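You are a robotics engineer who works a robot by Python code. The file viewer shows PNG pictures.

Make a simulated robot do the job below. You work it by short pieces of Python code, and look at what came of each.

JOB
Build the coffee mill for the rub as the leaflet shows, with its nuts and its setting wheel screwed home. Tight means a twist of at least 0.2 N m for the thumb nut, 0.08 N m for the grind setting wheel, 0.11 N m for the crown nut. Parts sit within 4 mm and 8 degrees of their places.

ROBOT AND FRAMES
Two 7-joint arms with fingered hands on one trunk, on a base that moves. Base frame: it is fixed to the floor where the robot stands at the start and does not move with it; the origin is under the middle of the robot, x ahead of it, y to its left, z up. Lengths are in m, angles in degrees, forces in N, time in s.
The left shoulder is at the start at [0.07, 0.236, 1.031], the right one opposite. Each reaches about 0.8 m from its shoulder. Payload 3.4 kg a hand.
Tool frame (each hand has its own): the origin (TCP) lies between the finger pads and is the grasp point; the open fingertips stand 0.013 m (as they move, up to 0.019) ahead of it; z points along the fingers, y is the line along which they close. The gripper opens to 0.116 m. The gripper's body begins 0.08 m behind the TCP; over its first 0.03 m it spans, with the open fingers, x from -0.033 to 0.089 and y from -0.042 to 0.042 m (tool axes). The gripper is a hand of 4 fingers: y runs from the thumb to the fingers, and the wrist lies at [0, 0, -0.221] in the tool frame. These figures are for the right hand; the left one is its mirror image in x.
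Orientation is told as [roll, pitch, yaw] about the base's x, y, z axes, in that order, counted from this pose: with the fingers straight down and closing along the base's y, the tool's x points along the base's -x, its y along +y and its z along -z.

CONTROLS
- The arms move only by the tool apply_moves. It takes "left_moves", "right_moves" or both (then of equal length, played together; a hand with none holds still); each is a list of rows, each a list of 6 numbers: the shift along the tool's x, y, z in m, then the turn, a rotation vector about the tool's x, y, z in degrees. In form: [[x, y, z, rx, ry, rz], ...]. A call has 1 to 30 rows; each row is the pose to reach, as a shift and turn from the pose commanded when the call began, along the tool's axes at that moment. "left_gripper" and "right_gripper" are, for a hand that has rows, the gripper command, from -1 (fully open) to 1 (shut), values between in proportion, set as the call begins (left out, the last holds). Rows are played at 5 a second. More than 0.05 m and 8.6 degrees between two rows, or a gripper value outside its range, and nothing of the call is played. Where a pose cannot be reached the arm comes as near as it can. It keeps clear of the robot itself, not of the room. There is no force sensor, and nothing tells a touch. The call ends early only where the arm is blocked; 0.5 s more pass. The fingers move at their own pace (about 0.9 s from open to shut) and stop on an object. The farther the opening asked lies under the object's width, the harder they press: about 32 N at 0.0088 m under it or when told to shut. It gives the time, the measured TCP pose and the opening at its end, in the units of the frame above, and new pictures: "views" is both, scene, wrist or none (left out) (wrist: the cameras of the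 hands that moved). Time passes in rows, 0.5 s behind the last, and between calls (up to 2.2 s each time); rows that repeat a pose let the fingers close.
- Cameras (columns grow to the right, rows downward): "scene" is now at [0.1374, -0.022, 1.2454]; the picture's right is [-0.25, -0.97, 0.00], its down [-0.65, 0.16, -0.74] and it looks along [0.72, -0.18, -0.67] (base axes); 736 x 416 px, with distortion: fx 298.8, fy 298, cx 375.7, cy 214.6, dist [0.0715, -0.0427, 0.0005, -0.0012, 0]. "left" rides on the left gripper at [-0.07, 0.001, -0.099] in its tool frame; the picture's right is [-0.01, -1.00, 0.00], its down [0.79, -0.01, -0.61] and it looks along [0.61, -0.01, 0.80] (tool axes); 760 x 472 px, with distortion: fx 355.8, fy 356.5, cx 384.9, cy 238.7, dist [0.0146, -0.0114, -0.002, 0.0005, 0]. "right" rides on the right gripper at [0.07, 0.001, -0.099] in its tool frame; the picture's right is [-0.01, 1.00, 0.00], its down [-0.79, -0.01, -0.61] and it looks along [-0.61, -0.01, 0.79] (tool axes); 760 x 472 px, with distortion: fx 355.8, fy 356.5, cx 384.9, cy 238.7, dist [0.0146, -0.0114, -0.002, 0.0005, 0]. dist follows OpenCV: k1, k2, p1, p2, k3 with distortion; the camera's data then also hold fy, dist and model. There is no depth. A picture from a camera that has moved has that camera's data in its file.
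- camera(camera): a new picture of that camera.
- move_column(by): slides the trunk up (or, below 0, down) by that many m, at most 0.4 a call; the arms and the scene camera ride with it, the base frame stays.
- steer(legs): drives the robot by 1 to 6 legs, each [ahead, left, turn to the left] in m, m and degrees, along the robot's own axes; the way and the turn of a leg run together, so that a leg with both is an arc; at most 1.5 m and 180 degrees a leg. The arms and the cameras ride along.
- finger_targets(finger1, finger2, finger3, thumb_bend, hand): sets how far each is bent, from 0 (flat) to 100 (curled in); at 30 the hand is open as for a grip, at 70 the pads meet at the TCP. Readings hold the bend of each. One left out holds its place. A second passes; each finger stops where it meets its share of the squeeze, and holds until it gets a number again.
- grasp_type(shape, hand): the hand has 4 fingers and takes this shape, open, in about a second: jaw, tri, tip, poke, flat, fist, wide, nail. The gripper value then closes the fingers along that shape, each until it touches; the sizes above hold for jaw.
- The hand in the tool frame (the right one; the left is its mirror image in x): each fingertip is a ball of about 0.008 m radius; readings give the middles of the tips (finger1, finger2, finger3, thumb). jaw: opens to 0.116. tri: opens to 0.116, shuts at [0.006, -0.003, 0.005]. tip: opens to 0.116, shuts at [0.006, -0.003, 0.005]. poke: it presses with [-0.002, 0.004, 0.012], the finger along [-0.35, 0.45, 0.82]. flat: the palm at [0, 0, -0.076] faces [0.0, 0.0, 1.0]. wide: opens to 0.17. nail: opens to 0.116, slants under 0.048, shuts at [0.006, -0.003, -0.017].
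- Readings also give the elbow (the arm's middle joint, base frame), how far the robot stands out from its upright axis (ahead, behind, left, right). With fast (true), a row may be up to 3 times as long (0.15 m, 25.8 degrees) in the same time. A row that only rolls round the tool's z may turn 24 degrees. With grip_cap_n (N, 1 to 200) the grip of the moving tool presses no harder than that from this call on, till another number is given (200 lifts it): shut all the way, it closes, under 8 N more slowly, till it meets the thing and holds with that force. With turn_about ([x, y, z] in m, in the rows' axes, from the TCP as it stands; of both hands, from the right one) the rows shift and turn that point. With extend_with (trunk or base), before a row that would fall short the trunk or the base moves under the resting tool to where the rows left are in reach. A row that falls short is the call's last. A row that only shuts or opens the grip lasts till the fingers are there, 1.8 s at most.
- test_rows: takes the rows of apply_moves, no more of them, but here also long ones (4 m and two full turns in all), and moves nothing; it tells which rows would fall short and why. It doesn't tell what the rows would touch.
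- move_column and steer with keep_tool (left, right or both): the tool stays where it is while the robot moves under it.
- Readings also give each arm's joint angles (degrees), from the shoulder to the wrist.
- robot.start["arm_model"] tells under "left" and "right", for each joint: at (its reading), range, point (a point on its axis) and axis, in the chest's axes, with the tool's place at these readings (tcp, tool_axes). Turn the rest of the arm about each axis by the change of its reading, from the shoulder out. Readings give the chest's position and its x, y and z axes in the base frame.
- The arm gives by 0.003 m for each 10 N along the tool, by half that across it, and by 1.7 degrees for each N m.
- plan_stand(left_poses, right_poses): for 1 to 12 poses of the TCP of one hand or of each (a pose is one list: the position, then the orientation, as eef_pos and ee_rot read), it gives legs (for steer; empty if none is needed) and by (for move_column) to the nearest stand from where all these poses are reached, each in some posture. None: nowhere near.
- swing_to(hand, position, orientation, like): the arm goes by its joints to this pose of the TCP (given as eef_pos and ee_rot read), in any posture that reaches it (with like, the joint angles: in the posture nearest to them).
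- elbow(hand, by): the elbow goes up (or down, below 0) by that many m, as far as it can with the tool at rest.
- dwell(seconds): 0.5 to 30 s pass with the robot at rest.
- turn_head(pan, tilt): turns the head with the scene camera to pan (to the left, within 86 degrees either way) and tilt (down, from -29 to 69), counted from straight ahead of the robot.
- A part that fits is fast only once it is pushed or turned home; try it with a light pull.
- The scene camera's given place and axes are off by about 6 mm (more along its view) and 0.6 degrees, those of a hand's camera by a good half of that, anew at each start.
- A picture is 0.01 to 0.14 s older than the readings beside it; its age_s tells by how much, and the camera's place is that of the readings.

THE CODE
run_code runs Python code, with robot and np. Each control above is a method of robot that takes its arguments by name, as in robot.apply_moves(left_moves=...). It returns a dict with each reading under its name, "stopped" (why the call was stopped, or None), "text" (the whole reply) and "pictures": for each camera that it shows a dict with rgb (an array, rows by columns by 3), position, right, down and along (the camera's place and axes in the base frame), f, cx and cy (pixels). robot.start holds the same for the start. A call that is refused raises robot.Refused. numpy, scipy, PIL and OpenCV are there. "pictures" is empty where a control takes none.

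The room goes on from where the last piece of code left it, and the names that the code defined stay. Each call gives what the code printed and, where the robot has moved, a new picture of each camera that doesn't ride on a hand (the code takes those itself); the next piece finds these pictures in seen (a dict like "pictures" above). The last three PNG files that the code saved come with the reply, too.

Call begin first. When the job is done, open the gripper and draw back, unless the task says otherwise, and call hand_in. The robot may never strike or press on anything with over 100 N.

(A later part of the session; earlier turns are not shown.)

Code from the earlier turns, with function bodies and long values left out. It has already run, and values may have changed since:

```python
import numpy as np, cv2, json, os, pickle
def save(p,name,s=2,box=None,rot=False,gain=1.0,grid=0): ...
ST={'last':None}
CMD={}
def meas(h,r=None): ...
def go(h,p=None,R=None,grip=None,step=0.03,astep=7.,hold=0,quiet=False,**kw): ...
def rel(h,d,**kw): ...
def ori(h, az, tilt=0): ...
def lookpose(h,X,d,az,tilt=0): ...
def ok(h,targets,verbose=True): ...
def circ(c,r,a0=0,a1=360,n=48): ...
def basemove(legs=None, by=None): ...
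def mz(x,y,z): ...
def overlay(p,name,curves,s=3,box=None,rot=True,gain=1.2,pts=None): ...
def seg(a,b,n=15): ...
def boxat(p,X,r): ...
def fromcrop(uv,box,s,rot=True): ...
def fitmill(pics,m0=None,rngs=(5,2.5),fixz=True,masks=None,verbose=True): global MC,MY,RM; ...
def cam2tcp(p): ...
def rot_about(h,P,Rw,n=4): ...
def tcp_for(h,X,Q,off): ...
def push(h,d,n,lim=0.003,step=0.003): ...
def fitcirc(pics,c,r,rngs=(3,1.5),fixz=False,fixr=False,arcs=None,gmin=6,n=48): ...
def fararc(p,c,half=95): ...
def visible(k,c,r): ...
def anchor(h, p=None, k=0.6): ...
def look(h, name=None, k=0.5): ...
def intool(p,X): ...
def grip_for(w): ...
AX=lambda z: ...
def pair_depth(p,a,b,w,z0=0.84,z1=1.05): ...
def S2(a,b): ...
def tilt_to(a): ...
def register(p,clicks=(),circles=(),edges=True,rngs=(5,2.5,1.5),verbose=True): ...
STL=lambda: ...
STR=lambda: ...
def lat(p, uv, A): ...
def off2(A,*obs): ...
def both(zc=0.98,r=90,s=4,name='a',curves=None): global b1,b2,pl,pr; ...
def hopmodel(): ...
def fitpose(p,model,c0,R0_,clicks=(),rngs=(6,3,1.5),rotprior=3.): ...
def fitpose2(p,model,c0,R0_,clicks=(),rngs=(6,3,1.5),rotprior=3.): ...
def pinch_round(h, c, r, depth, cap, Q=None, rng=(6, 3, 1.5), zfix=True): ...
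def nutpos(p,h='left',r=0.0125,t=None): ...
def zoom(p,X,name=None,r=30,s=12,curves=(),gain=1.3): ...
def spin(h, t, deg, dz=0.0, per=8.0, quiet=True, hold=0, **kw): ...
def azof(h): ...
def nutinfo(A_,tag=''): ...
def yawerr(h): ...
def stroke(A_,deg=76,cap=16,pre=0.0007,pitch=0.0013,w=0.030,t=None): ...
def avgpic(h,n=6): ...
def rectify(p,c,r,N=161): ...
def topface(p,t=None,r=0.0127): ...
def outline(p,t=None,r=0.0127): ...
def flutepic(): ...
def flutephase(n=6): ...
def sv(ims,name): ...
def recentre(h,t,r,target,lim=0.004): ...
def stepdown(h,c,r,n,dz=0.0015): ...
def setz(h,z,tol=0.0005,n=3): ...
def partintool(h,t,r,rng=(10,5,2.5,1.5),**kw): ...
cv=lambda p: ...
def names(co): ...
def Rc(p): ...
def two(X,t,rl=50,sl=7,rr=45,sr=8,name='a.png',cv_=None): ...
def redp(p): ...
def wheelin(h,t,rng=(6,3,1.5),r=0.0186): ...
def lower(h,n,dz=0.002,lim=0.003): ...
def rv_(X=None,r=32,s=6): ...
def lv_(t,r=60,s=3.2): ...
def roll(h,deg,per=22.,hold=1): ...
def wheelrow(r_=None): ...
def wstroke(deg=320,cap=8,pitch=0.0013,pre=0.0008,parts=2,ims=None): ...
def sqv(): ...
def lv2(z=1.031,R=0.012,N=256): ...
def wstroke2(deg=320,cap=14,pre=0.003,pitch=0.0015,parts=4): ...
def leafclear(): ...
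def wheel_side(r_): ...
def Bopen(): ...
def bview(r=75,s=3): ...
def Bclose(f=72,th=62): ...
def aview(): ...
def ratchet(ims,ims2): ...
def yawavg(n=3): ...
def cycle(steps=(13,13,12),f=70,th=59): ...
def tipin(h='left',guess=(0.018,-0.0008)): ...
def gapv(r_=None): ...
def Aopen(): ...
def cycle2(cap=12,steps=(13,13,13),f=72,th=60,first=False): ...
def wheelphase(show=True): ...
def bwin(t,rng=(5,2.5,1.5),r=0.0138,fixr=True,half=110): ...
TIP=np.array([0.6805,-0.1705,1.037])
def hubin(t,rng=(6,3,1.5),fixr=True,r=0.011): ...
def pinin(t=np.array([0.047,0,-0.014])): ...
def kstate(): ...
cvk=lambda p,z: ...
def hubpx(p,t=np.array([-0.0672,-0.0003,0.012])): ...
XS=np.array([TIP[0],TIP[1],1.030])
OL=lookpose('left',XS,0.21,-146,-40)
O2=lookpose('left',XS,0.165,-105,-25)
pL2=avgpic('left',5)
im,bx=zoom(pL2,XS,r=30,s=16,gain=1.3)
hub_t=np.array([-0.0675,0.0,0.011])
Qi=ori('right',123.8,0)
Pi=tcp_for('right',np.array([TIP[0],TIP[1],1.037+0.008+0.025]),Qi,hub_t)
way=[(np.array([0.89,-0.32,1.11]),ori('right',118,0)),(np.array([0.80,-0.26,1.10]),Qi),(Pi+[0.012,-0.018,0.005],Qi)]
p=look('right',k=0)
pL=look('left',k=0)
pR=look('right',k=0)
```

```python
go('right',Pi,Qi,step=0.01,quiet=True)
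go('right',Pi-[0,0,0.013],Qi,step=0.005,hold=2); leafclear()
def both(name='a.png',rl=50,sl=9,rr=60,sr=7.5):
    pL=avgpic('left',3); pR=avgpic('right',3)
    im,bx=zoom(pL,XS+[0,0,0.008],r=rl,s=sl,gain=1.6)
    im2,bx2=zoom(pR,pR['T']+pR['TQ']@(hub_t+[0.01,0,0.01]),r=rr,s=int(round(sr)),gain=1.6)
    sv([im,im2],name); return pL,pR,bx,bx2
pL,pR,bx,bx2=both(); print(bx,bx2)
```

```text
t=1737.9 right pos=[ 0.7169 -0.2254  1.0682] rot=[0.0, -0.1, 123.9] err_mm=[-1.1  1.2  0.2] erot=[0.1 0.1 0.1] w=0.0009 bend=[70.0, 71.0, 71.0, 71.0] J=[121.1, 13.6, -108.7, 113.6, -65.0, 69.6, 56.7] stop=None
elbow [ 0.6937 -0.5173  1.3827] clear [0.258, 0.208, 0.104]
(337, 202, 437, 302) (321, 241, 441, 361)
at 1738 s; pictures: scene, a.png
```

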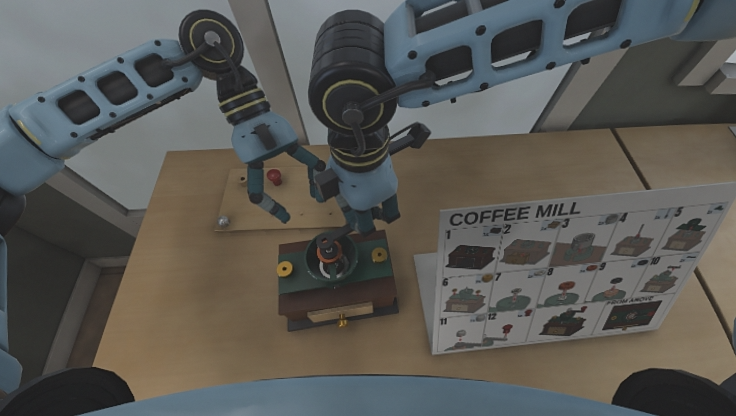

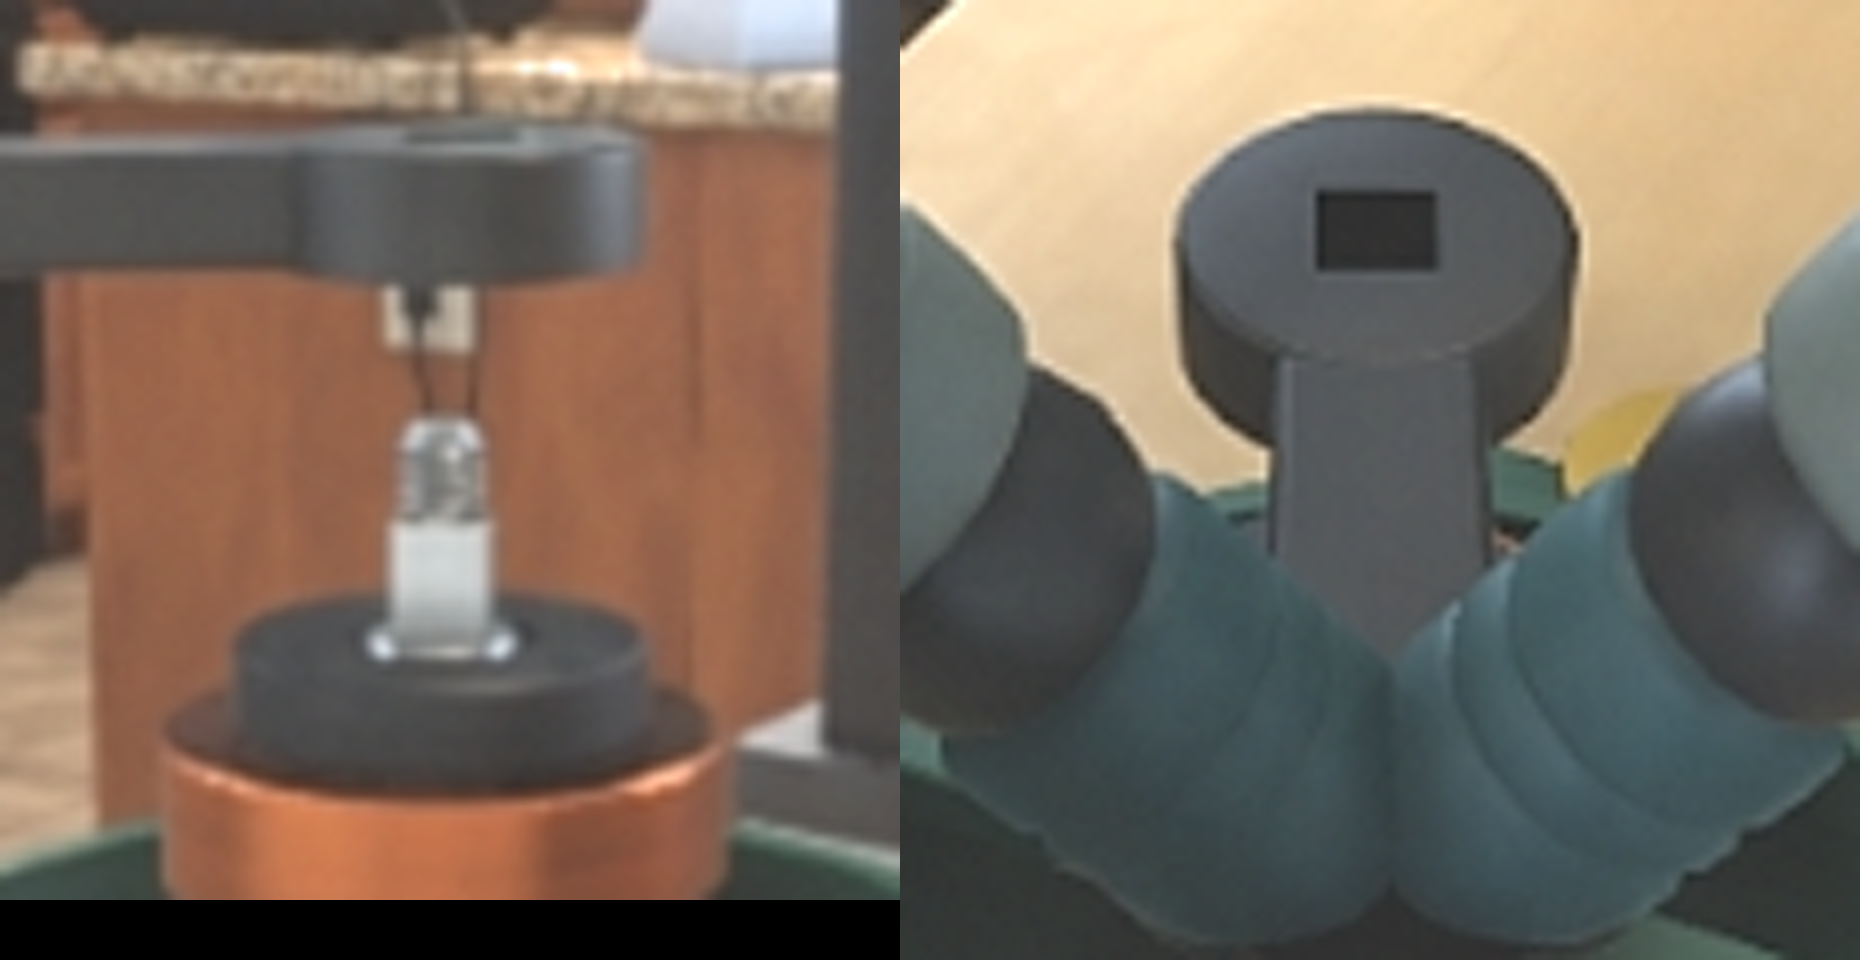

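```python
c0=np.array([TIP[0],TIP[1],0.998])
im=overlay(pR,'a',[circ(c0,0.0425,0,360,72),circ(c0,0.0395,0,360,72)],s=5,box=(260,140,500,330),gain=1.6)
```

```text
Traceback (most recent call last):
  File "code224", line 2, in <module>
    im=overlay(pR,'a',[circ(c0,0.0425,0,360,72),circ(c0,0.0395,0,360,72)],s=5,box=(260,140,500,330),gain=1.6)
  File "code35", line 16, in overlay
    uv=(projf(p,np.array(X,float))-[x0,y0]+.5)*s-.5
        ~~~~~~~~~~~~~~~~~~~~~~~~~~^~~~~~~~
ValueError: operands could not be broadcast together with shapes (2,6) (2,)
at 1738 s; pictures: none, as the robot has not moved
```

```python
im=overlay(pR,'a',[circ(c0,0.0425,0,360,72)[0],circ(c0,0.0395,0,360,72)[0]],s=6,box=(260,160,500,340),gain=1.6)
```

```text
at 1738 s; pictures: a.png
```

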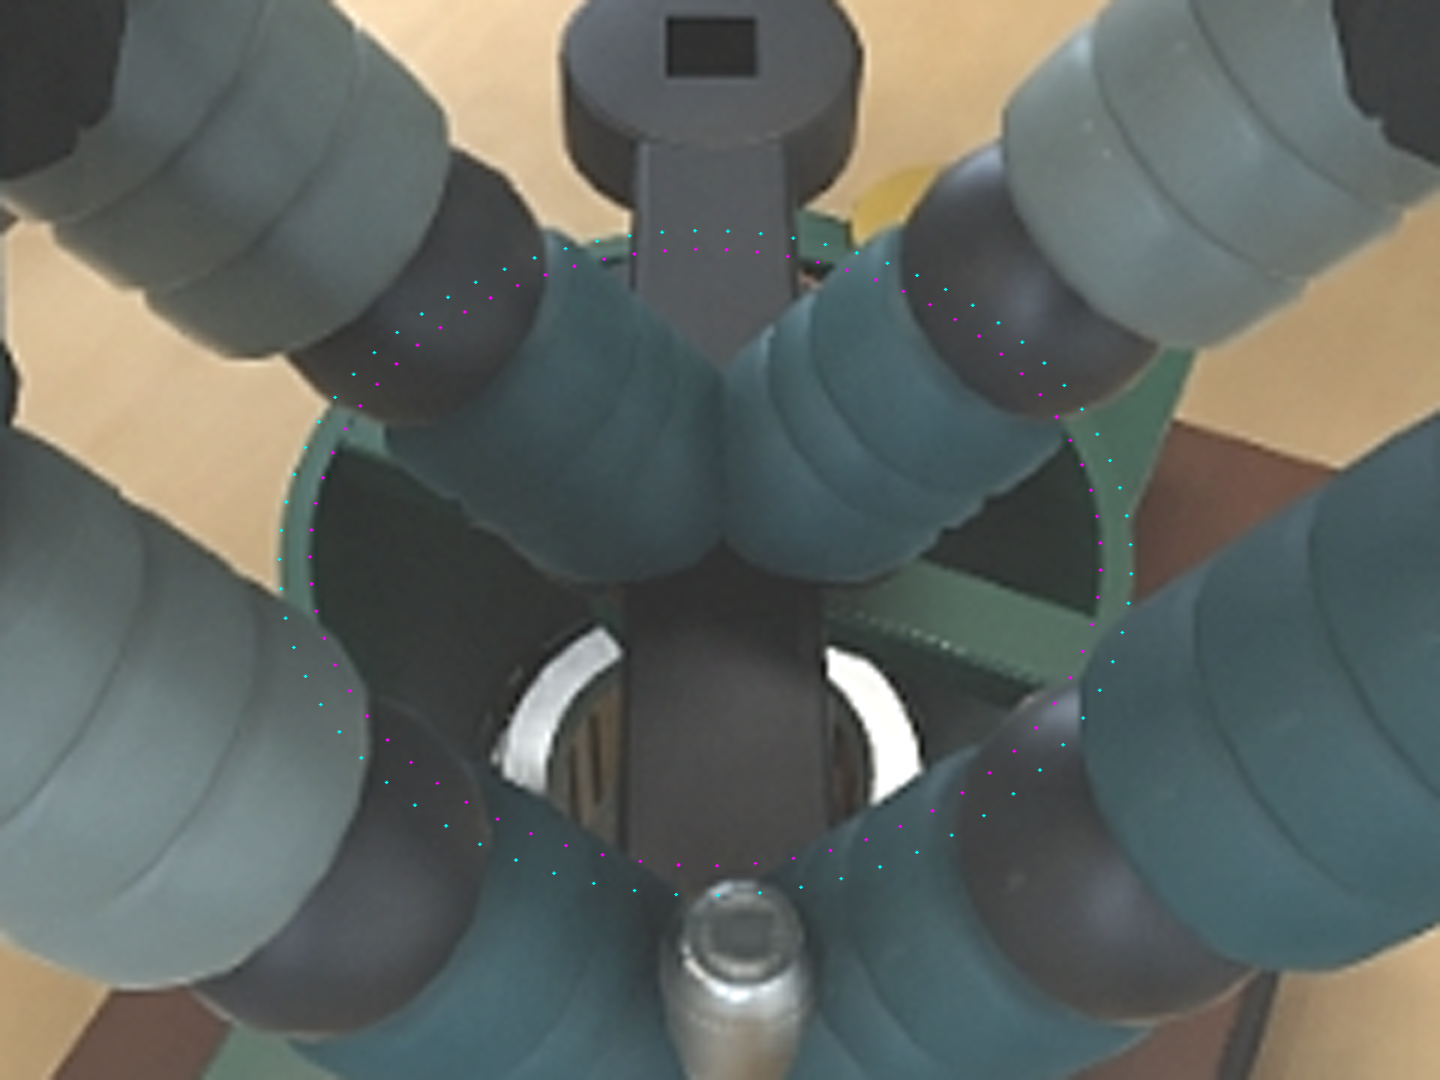

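```python
from scipy.spatial.transform import Rotation as Rot_
def rv(v): return Rot_.from_rotvec(np.radians(v)).as_matrix()
uA=np.array([np.cos(np.radians(123.8)),np.sin(np.radians(123.8)),0]); uB=np.array([np.cos(np.radians(33.8)),np.sin(np.radians(33.8)),0])
def hubw(p):
    t,e=hubpx(p); W=p['T']+p['TQ']@t; d=W-TIP; return t,W,round(d@uA*1000,2),round(d@uB*1000,2)
print(hubw(pR))
Qi2=Qi@rv([1.0,1.3,0])
hubc=CMD['right'][0]+CMD['right'][1]@hub_t
hubc=hubc-0.0015*uA-hubw(pR)[3]/1000*uB-[0,0,0.005]
go('right',tcp_for('right',hubc,Qi2,hub_t),Qi2,step=0.004,hold=2)
pL,pR,bx,bx2=both(); print(hubw(pR))
```

```text
(array([-0.0685, -0.0003,  0.012 ]), array([ 0.6801, -0.1696,  1.0561]), np.float64(0.99), np.float64(0.16))
t=1738.6 right pos=[ 0.7187 -0.2273  1.0649] rot=[-0.9, 1.2, 124.0] err_mm=[0.3 0.5 0.4] erot=[0.  0.1 0.2] w=0.0009 bend=[70.0, 71.0, 71.0, 71.0] J=[121.7, 13.1, -109.3, 114.5, -66.4, 69.1, 58.1] stop=None
(array([-0.0681, -0.0004,  0.012 ]), array([ 0.6811, -0.1712,  1.0512]), np.float64(-0.87), np.float64(0.12))
at 1739 s; pictures: scene, a.png
```

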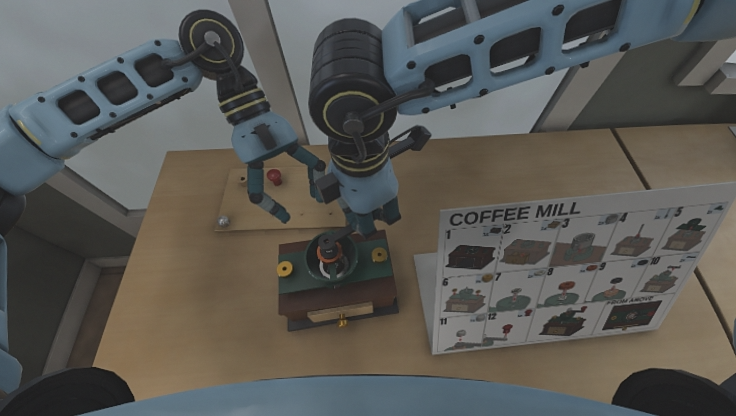

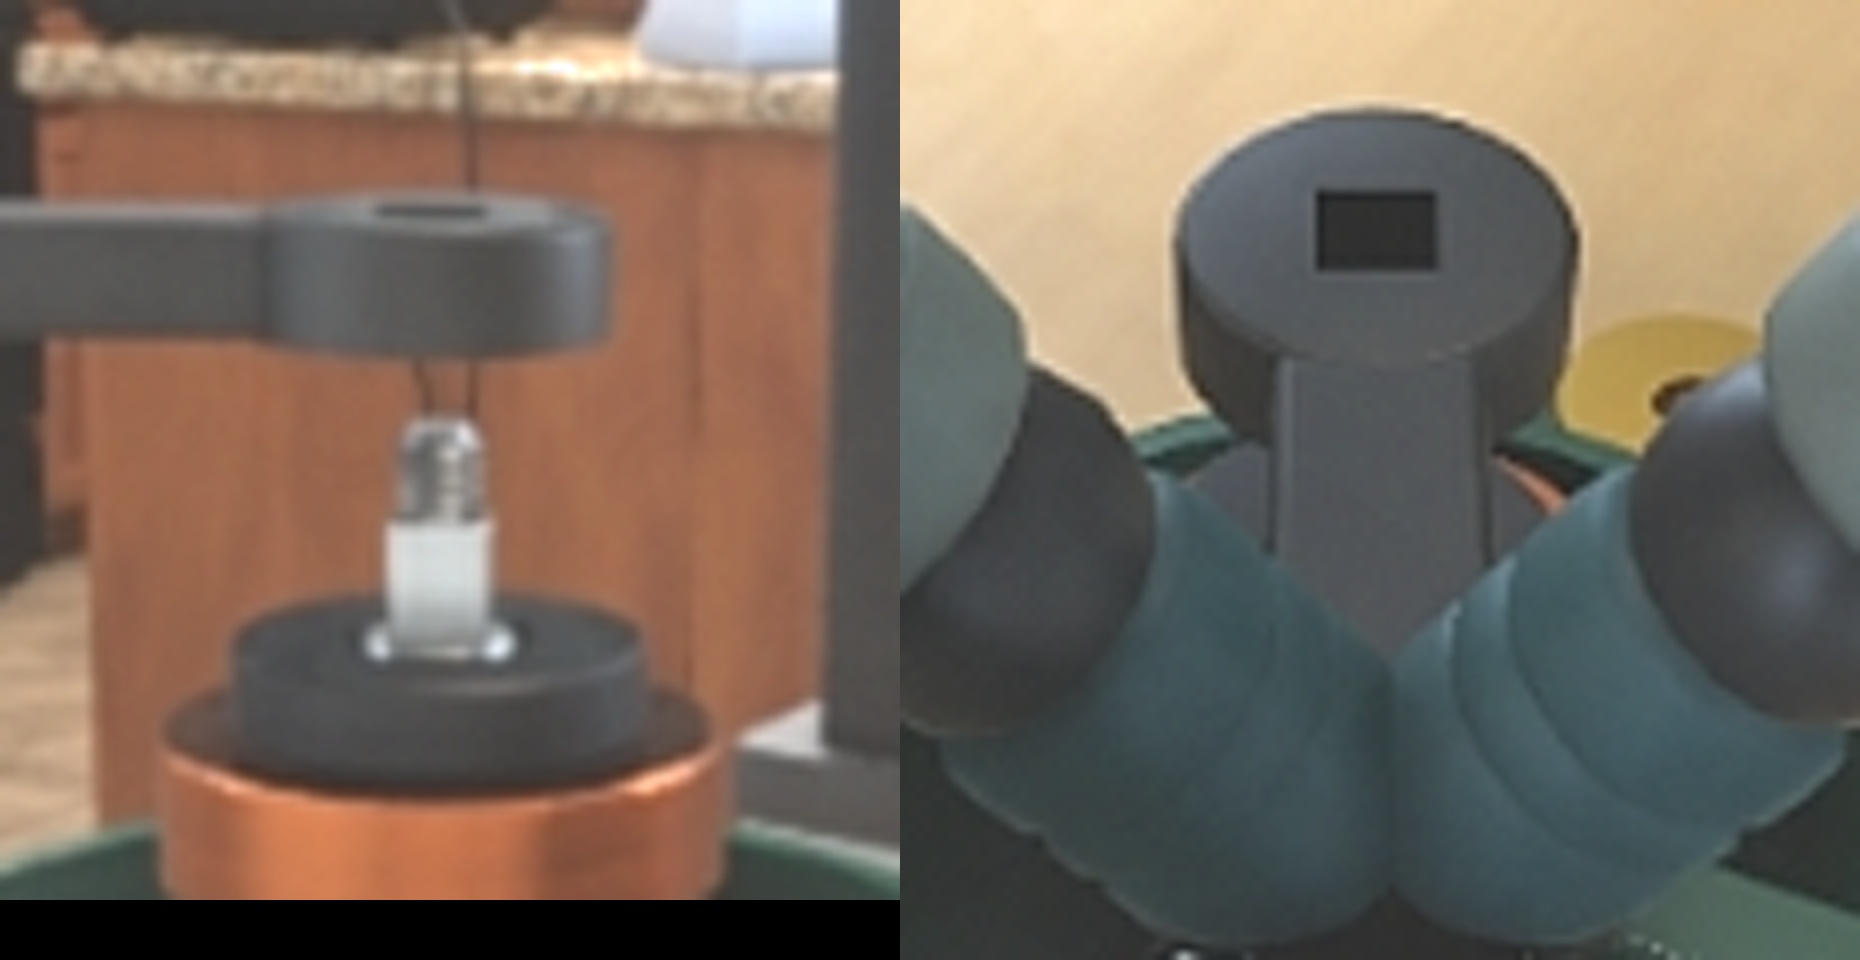

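```python
def hubmeas():
    p_,Q_=meas('right'); W=p_+Q_@hub_t; d=W-TIP; return np.array([d@uA,d@uB,W[2]])
hm0=hubmeas(); print(hm0*1000)
goal=hm0[:2]+[0.0005,-0.0003]
def hubstep(dz,gain=0.7,quiet=True):
    e=goal-hubmeas()[:2]
    rel('right',gain*(e[0]*uA+e[1]*uB)+[0,0,-dz],hold=1,quiet=quiet)
    h=hubmeas(); cm=CMD['right'][0]+CMD['right'][1]@hub_t
    print('err',((h[:2]-goal)*1000).round(2),'z',h[2].round(4),'cmdz',cm[2].round(4),ST['last']['right_bend'])
hubstep(0.002); hubstep(0.002)
pL,pR,bx,bx2=both(); print(hubw(pR))
```

```text
[  -1.1954    0.084  1052.4902]
err [ 0.97 -1.  ] z 1.0506 cmdz 1.05 [70.0, 71.0, 71.0, 71.0]
err [-0.59  1.33] z 1.0475 cmdz 1.048 [70.0, 71.0, 71.0, 71.0]
(array([-0.0681, -0.0004,  0.012 ]), array([ 0.6816, -0.1712,  1.0472]), np.float64(-1.19), np.float64(0.56))
at 1740 s; pictures: scene, a.png
```

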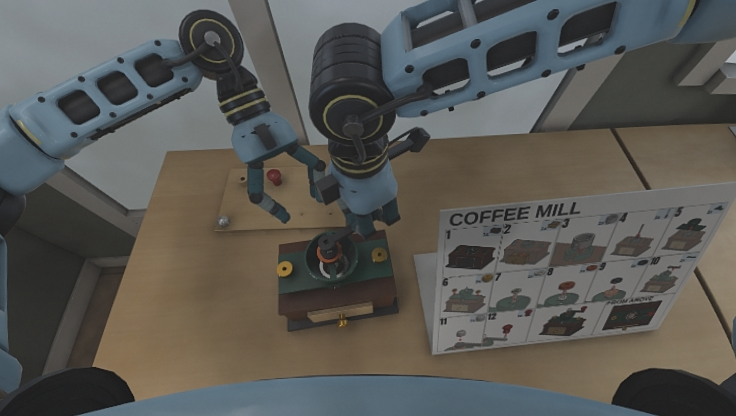

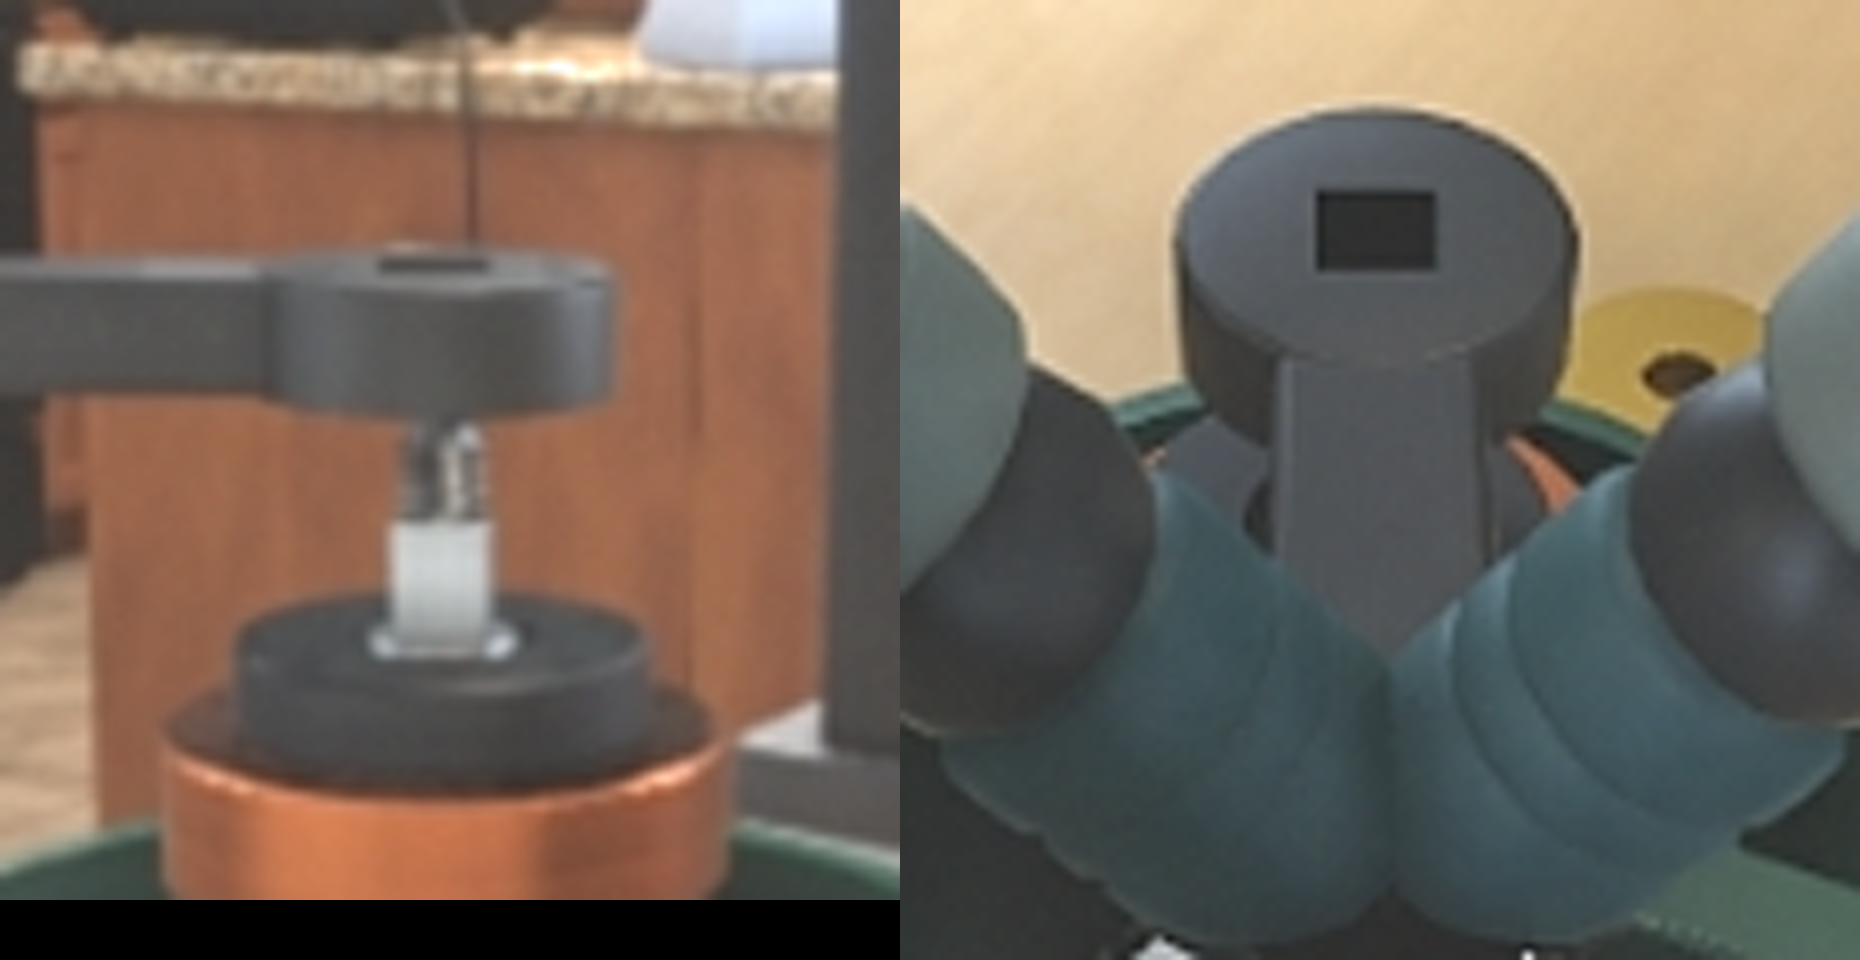

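```python
rel('right',0.0003*uA-0.0011*uB,hold=2,quiet=True); print(((hubmeas()[:2]-goal)*1000).round(2),hubmeas()[2])
pL,pR,bx,bx2=both(); print(hubw(pR))
```

```text
[0.83 0.35] 1.04849015588473
(array([-0.0681, -0.0004,  0.012 ]), array([ 0.6806, -0.1715,  1.0471]), np.float64(-0.89), np.float64(-0.51))
at 1740 s; pictures: scene, a.png
```

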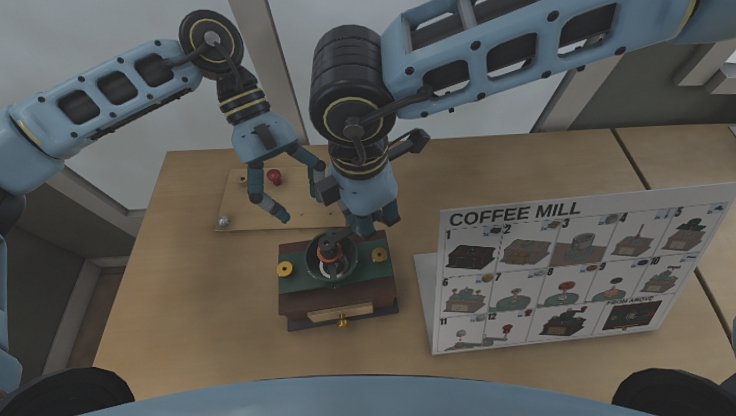

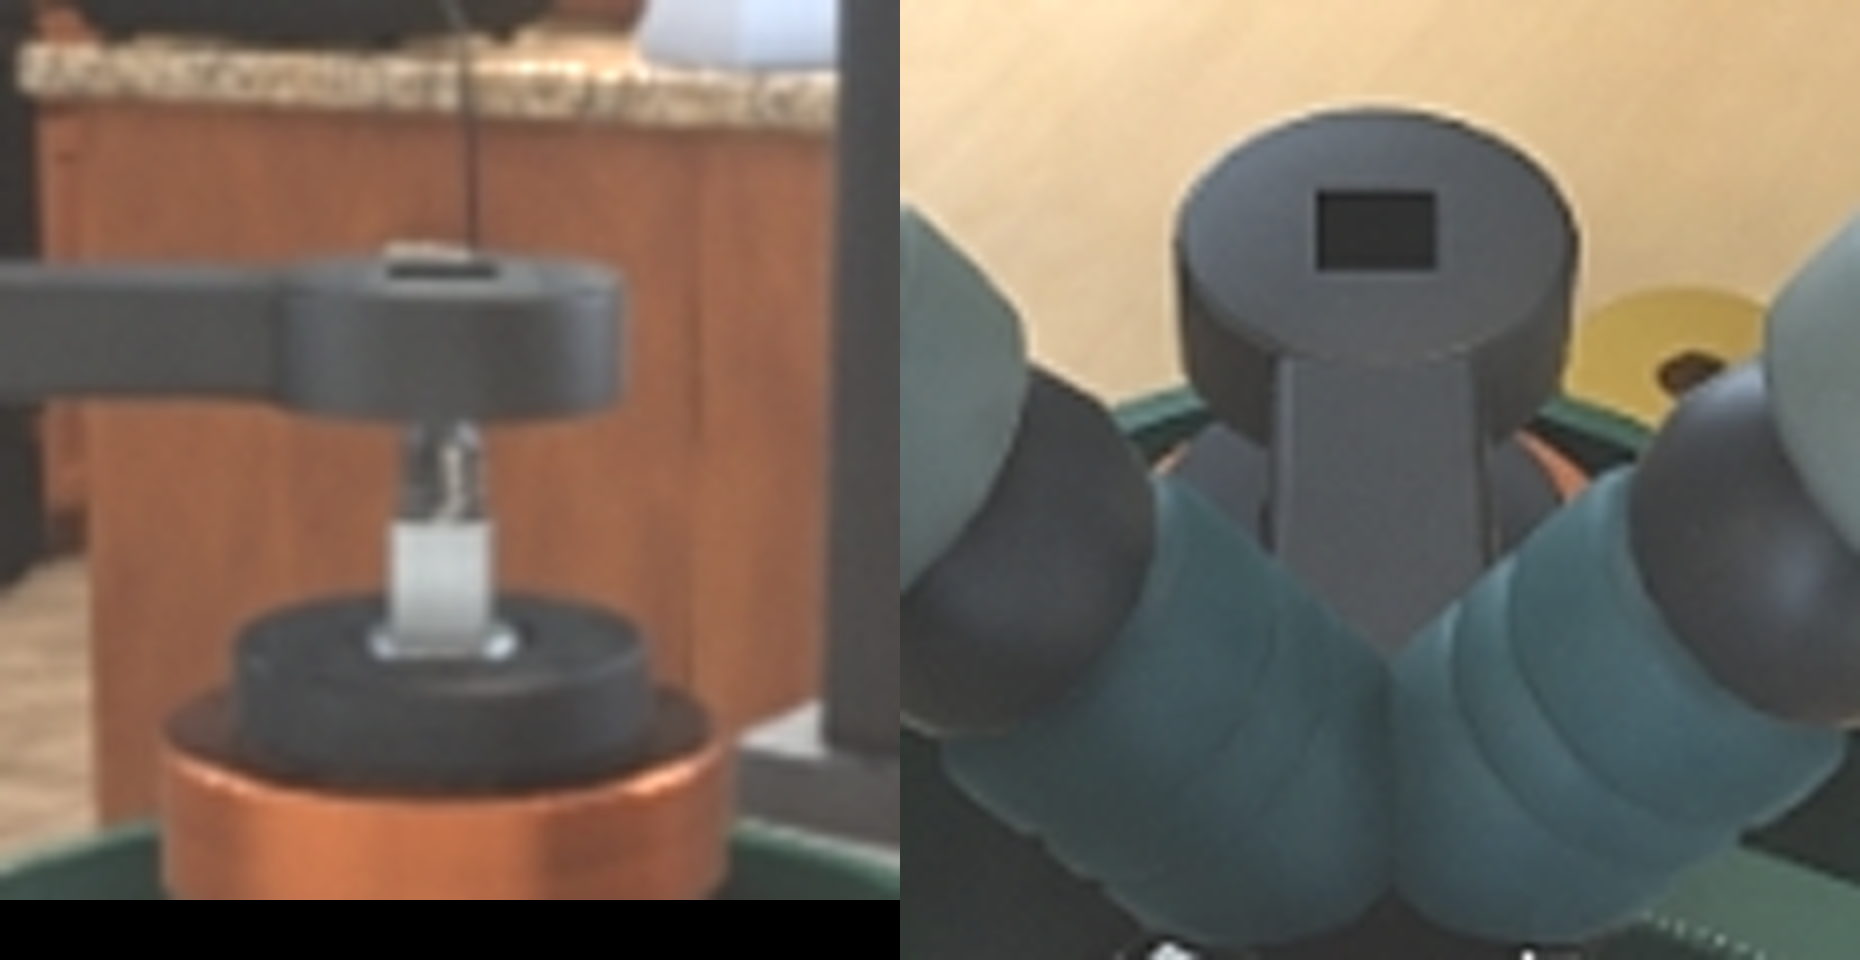

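```python
rel('right',-0.0004*uB+[0,0,-0.002],hold=1,quiet=True); print(((hubmeas()[:2]-goal)*1000).round(2),hubmeas()[2])
rel('right',[0,0,-0.002],hold=2,quiet=True); print(((hubmeas()[:2]-goal)*1000).round(2),hubmeas()[2])
pL,pR,bx,bx2=both(); print(hubw(pR))
```

```text
[ 1.06 -2.39] 1.04559015588473
[ 1.19 -0.97] 1.04429015588473
(array([-0.0684, -0.0006,  0.012 ]), array([ 0.6802, -0.1714,  1.0432]), np.float64(-0.57), np.float64(-0.79))
at 1742 s; pictures: scene, a.png
```

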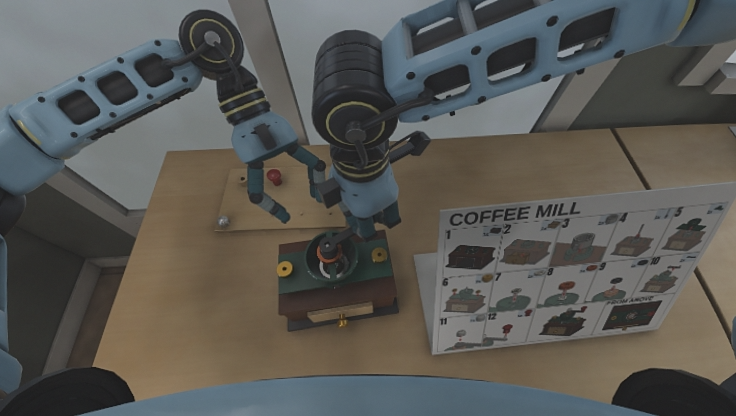

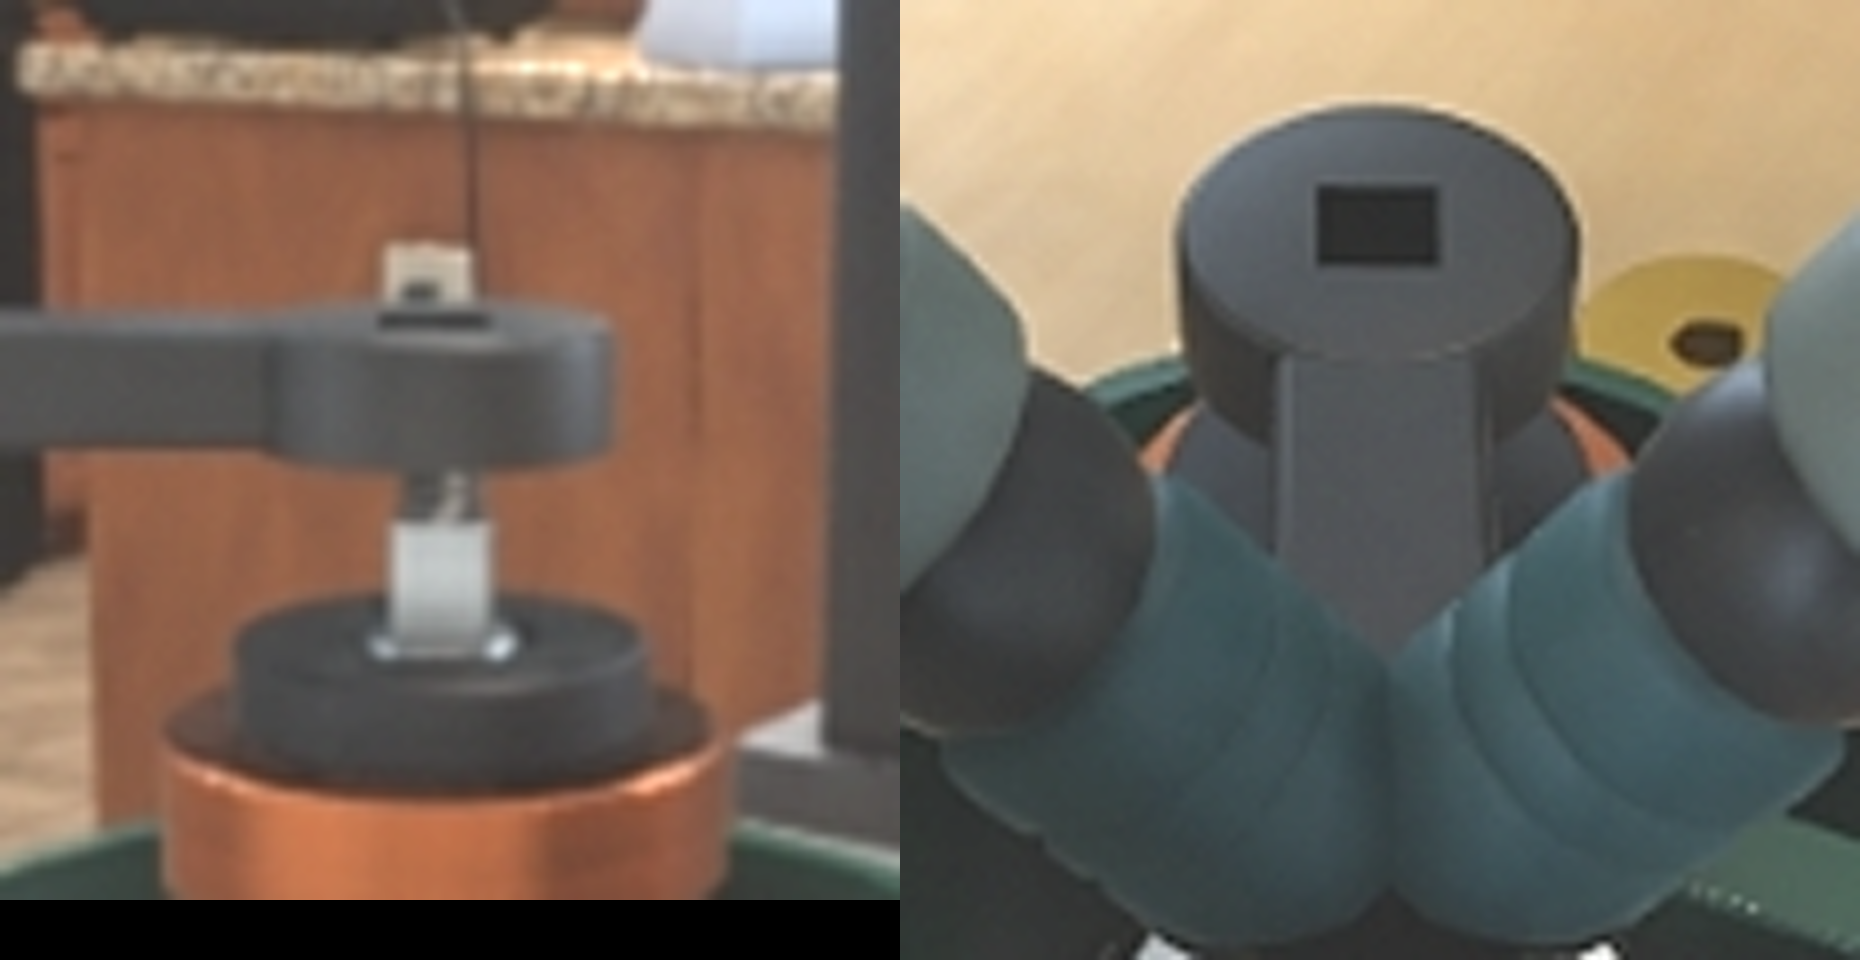

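```python
rel('right',0.0003*uA+0.0003*uB+[0,0,-0.0015],hold=1,quiet=True)
rel('right',[0,0,-0.0015],hold=1,quiet=True)
pL,pR,bx,bx2=both('a.png'); print(hubw(pR))
rel('right',[0,0,-0.0015],hold=1,quiet=True)
rel('right',[0,0,-0.0015],hold=1,quiet=True)
pL,pR,bx,bx2=both('b.png'); print(hubw(pR))
```

```text
(array([-0.0685, -0.0006,  0.012 ]), array([ 0.6801, -0.171 ,  1.0401]), np.float64(-0.24), np.float64(-0.61))
(array([-0.0684, -0.0006,  0.012 ]), array([ 0.6804, -0.171 ,  1.0371]), np.float64(-0.29), np.float64(-0.38))
at 1744 s; pictures: scene, a.png, b.png
```

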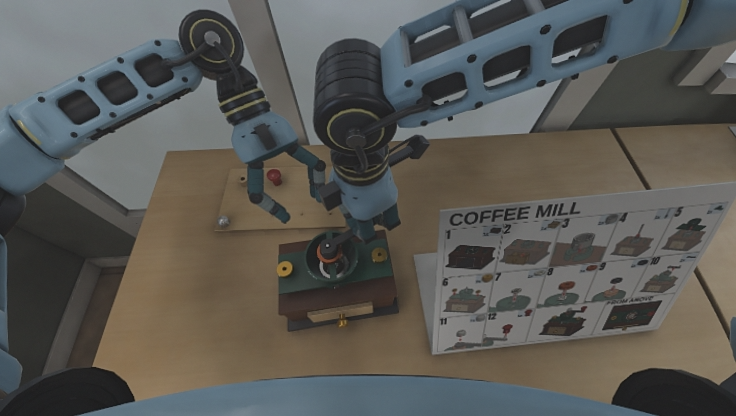

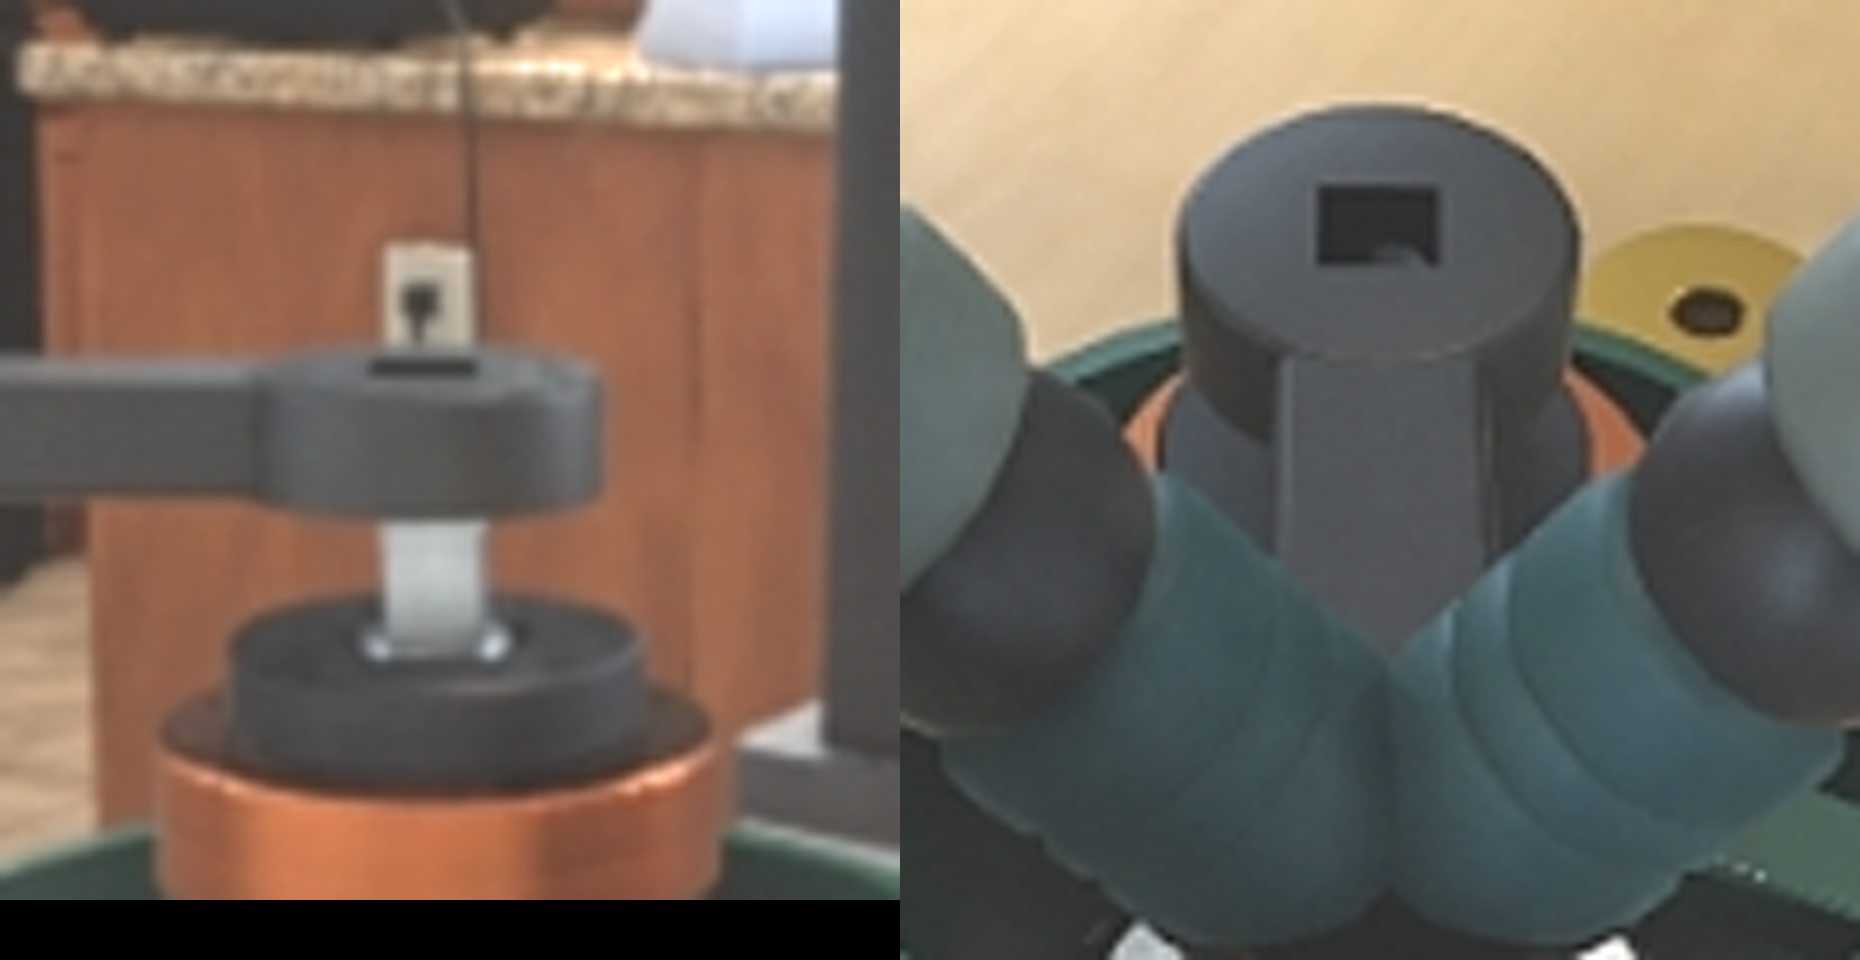

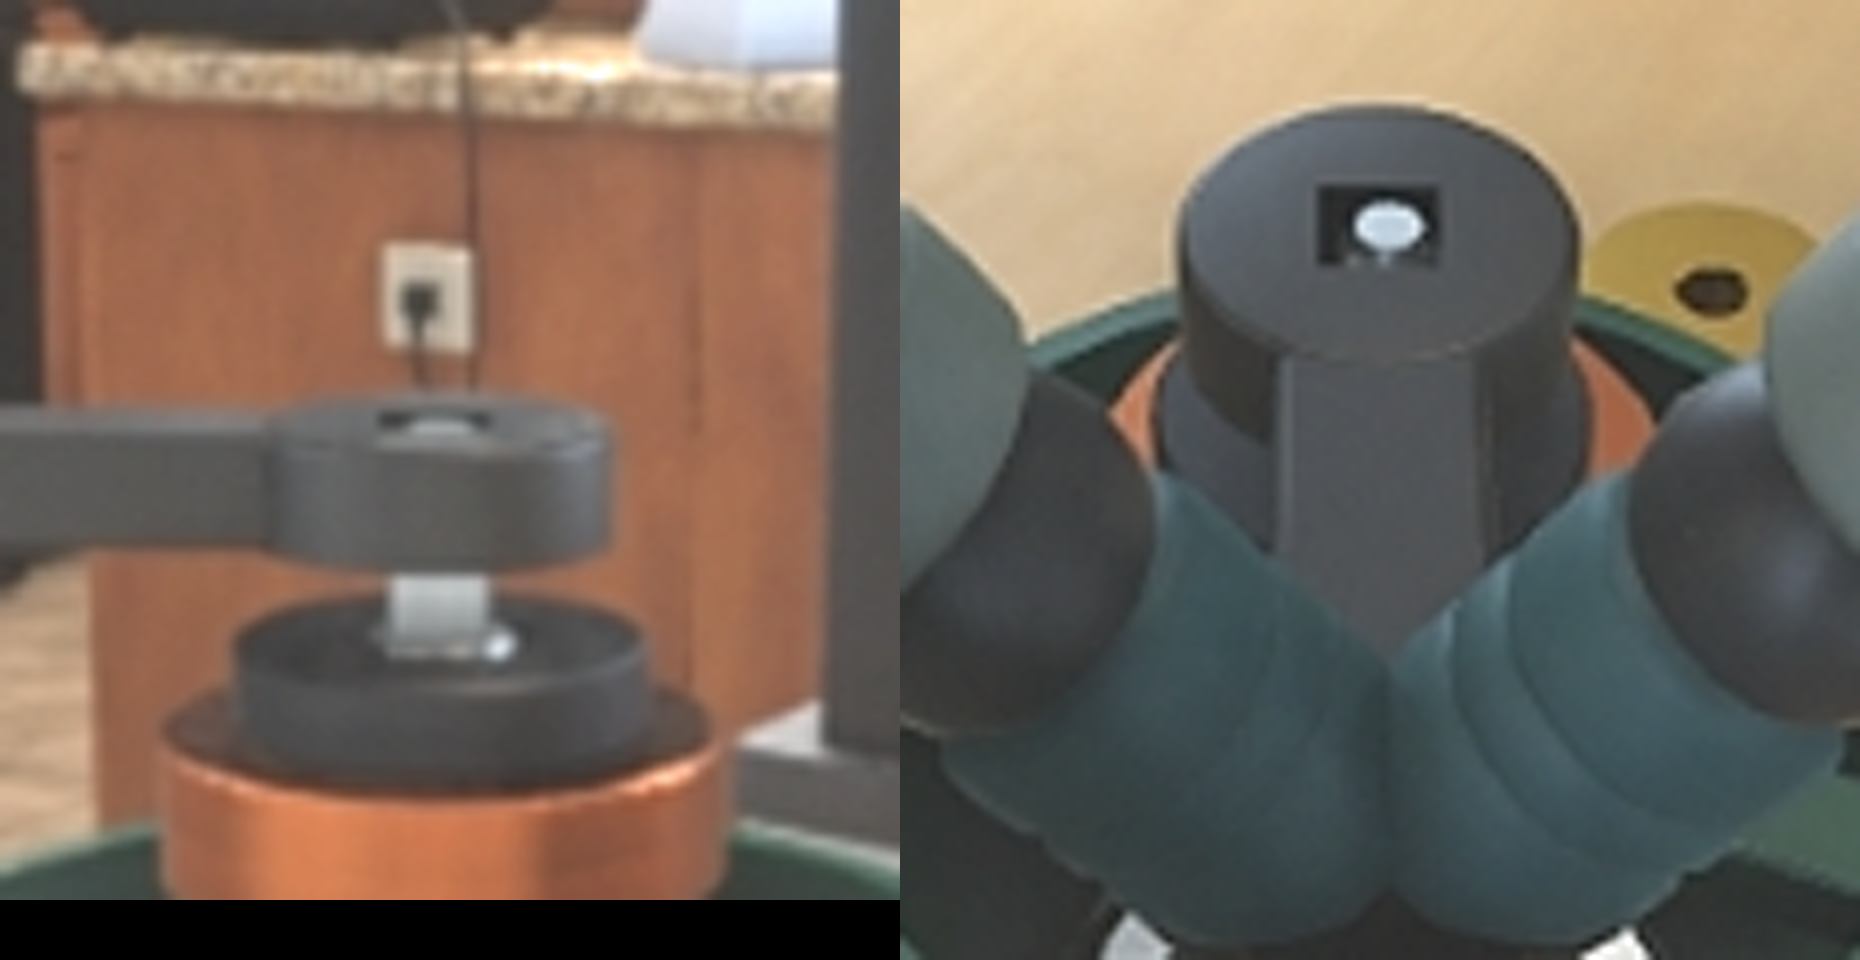

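```python
rel('right',0.0002*uA+0.0004*uB+[0,0,-0.0015],hold=1,quiet=True)
rel('right',[0,0,-0.0015],hold=1,quiet=True)
rel('right',[0,0,-0.0015],hold=1,quiet=True)
pL,pR,bx,bx2=both('a.png'); print(hubw(pR))
rel('right',[0,0,-0.0018],hold=1,quiet=True)
pL,pR,bx,bx2=both('b.png'); print(hubw(pR))
```

```text
(array([-0.0685, -0.0005,  0.012 ]), array([ 0.6805, -0.1706,  1.0327]), np.float64(-0.05), np.float64(-0.08))
(array([-0.0686, -0.0005,  0.012 ]), array([ 0.6803, -0.1705,  1.0309]), np.float64(0.1), np.float64(-0.17))
at 1747 s; pictures: scene, a.png, b.png
```

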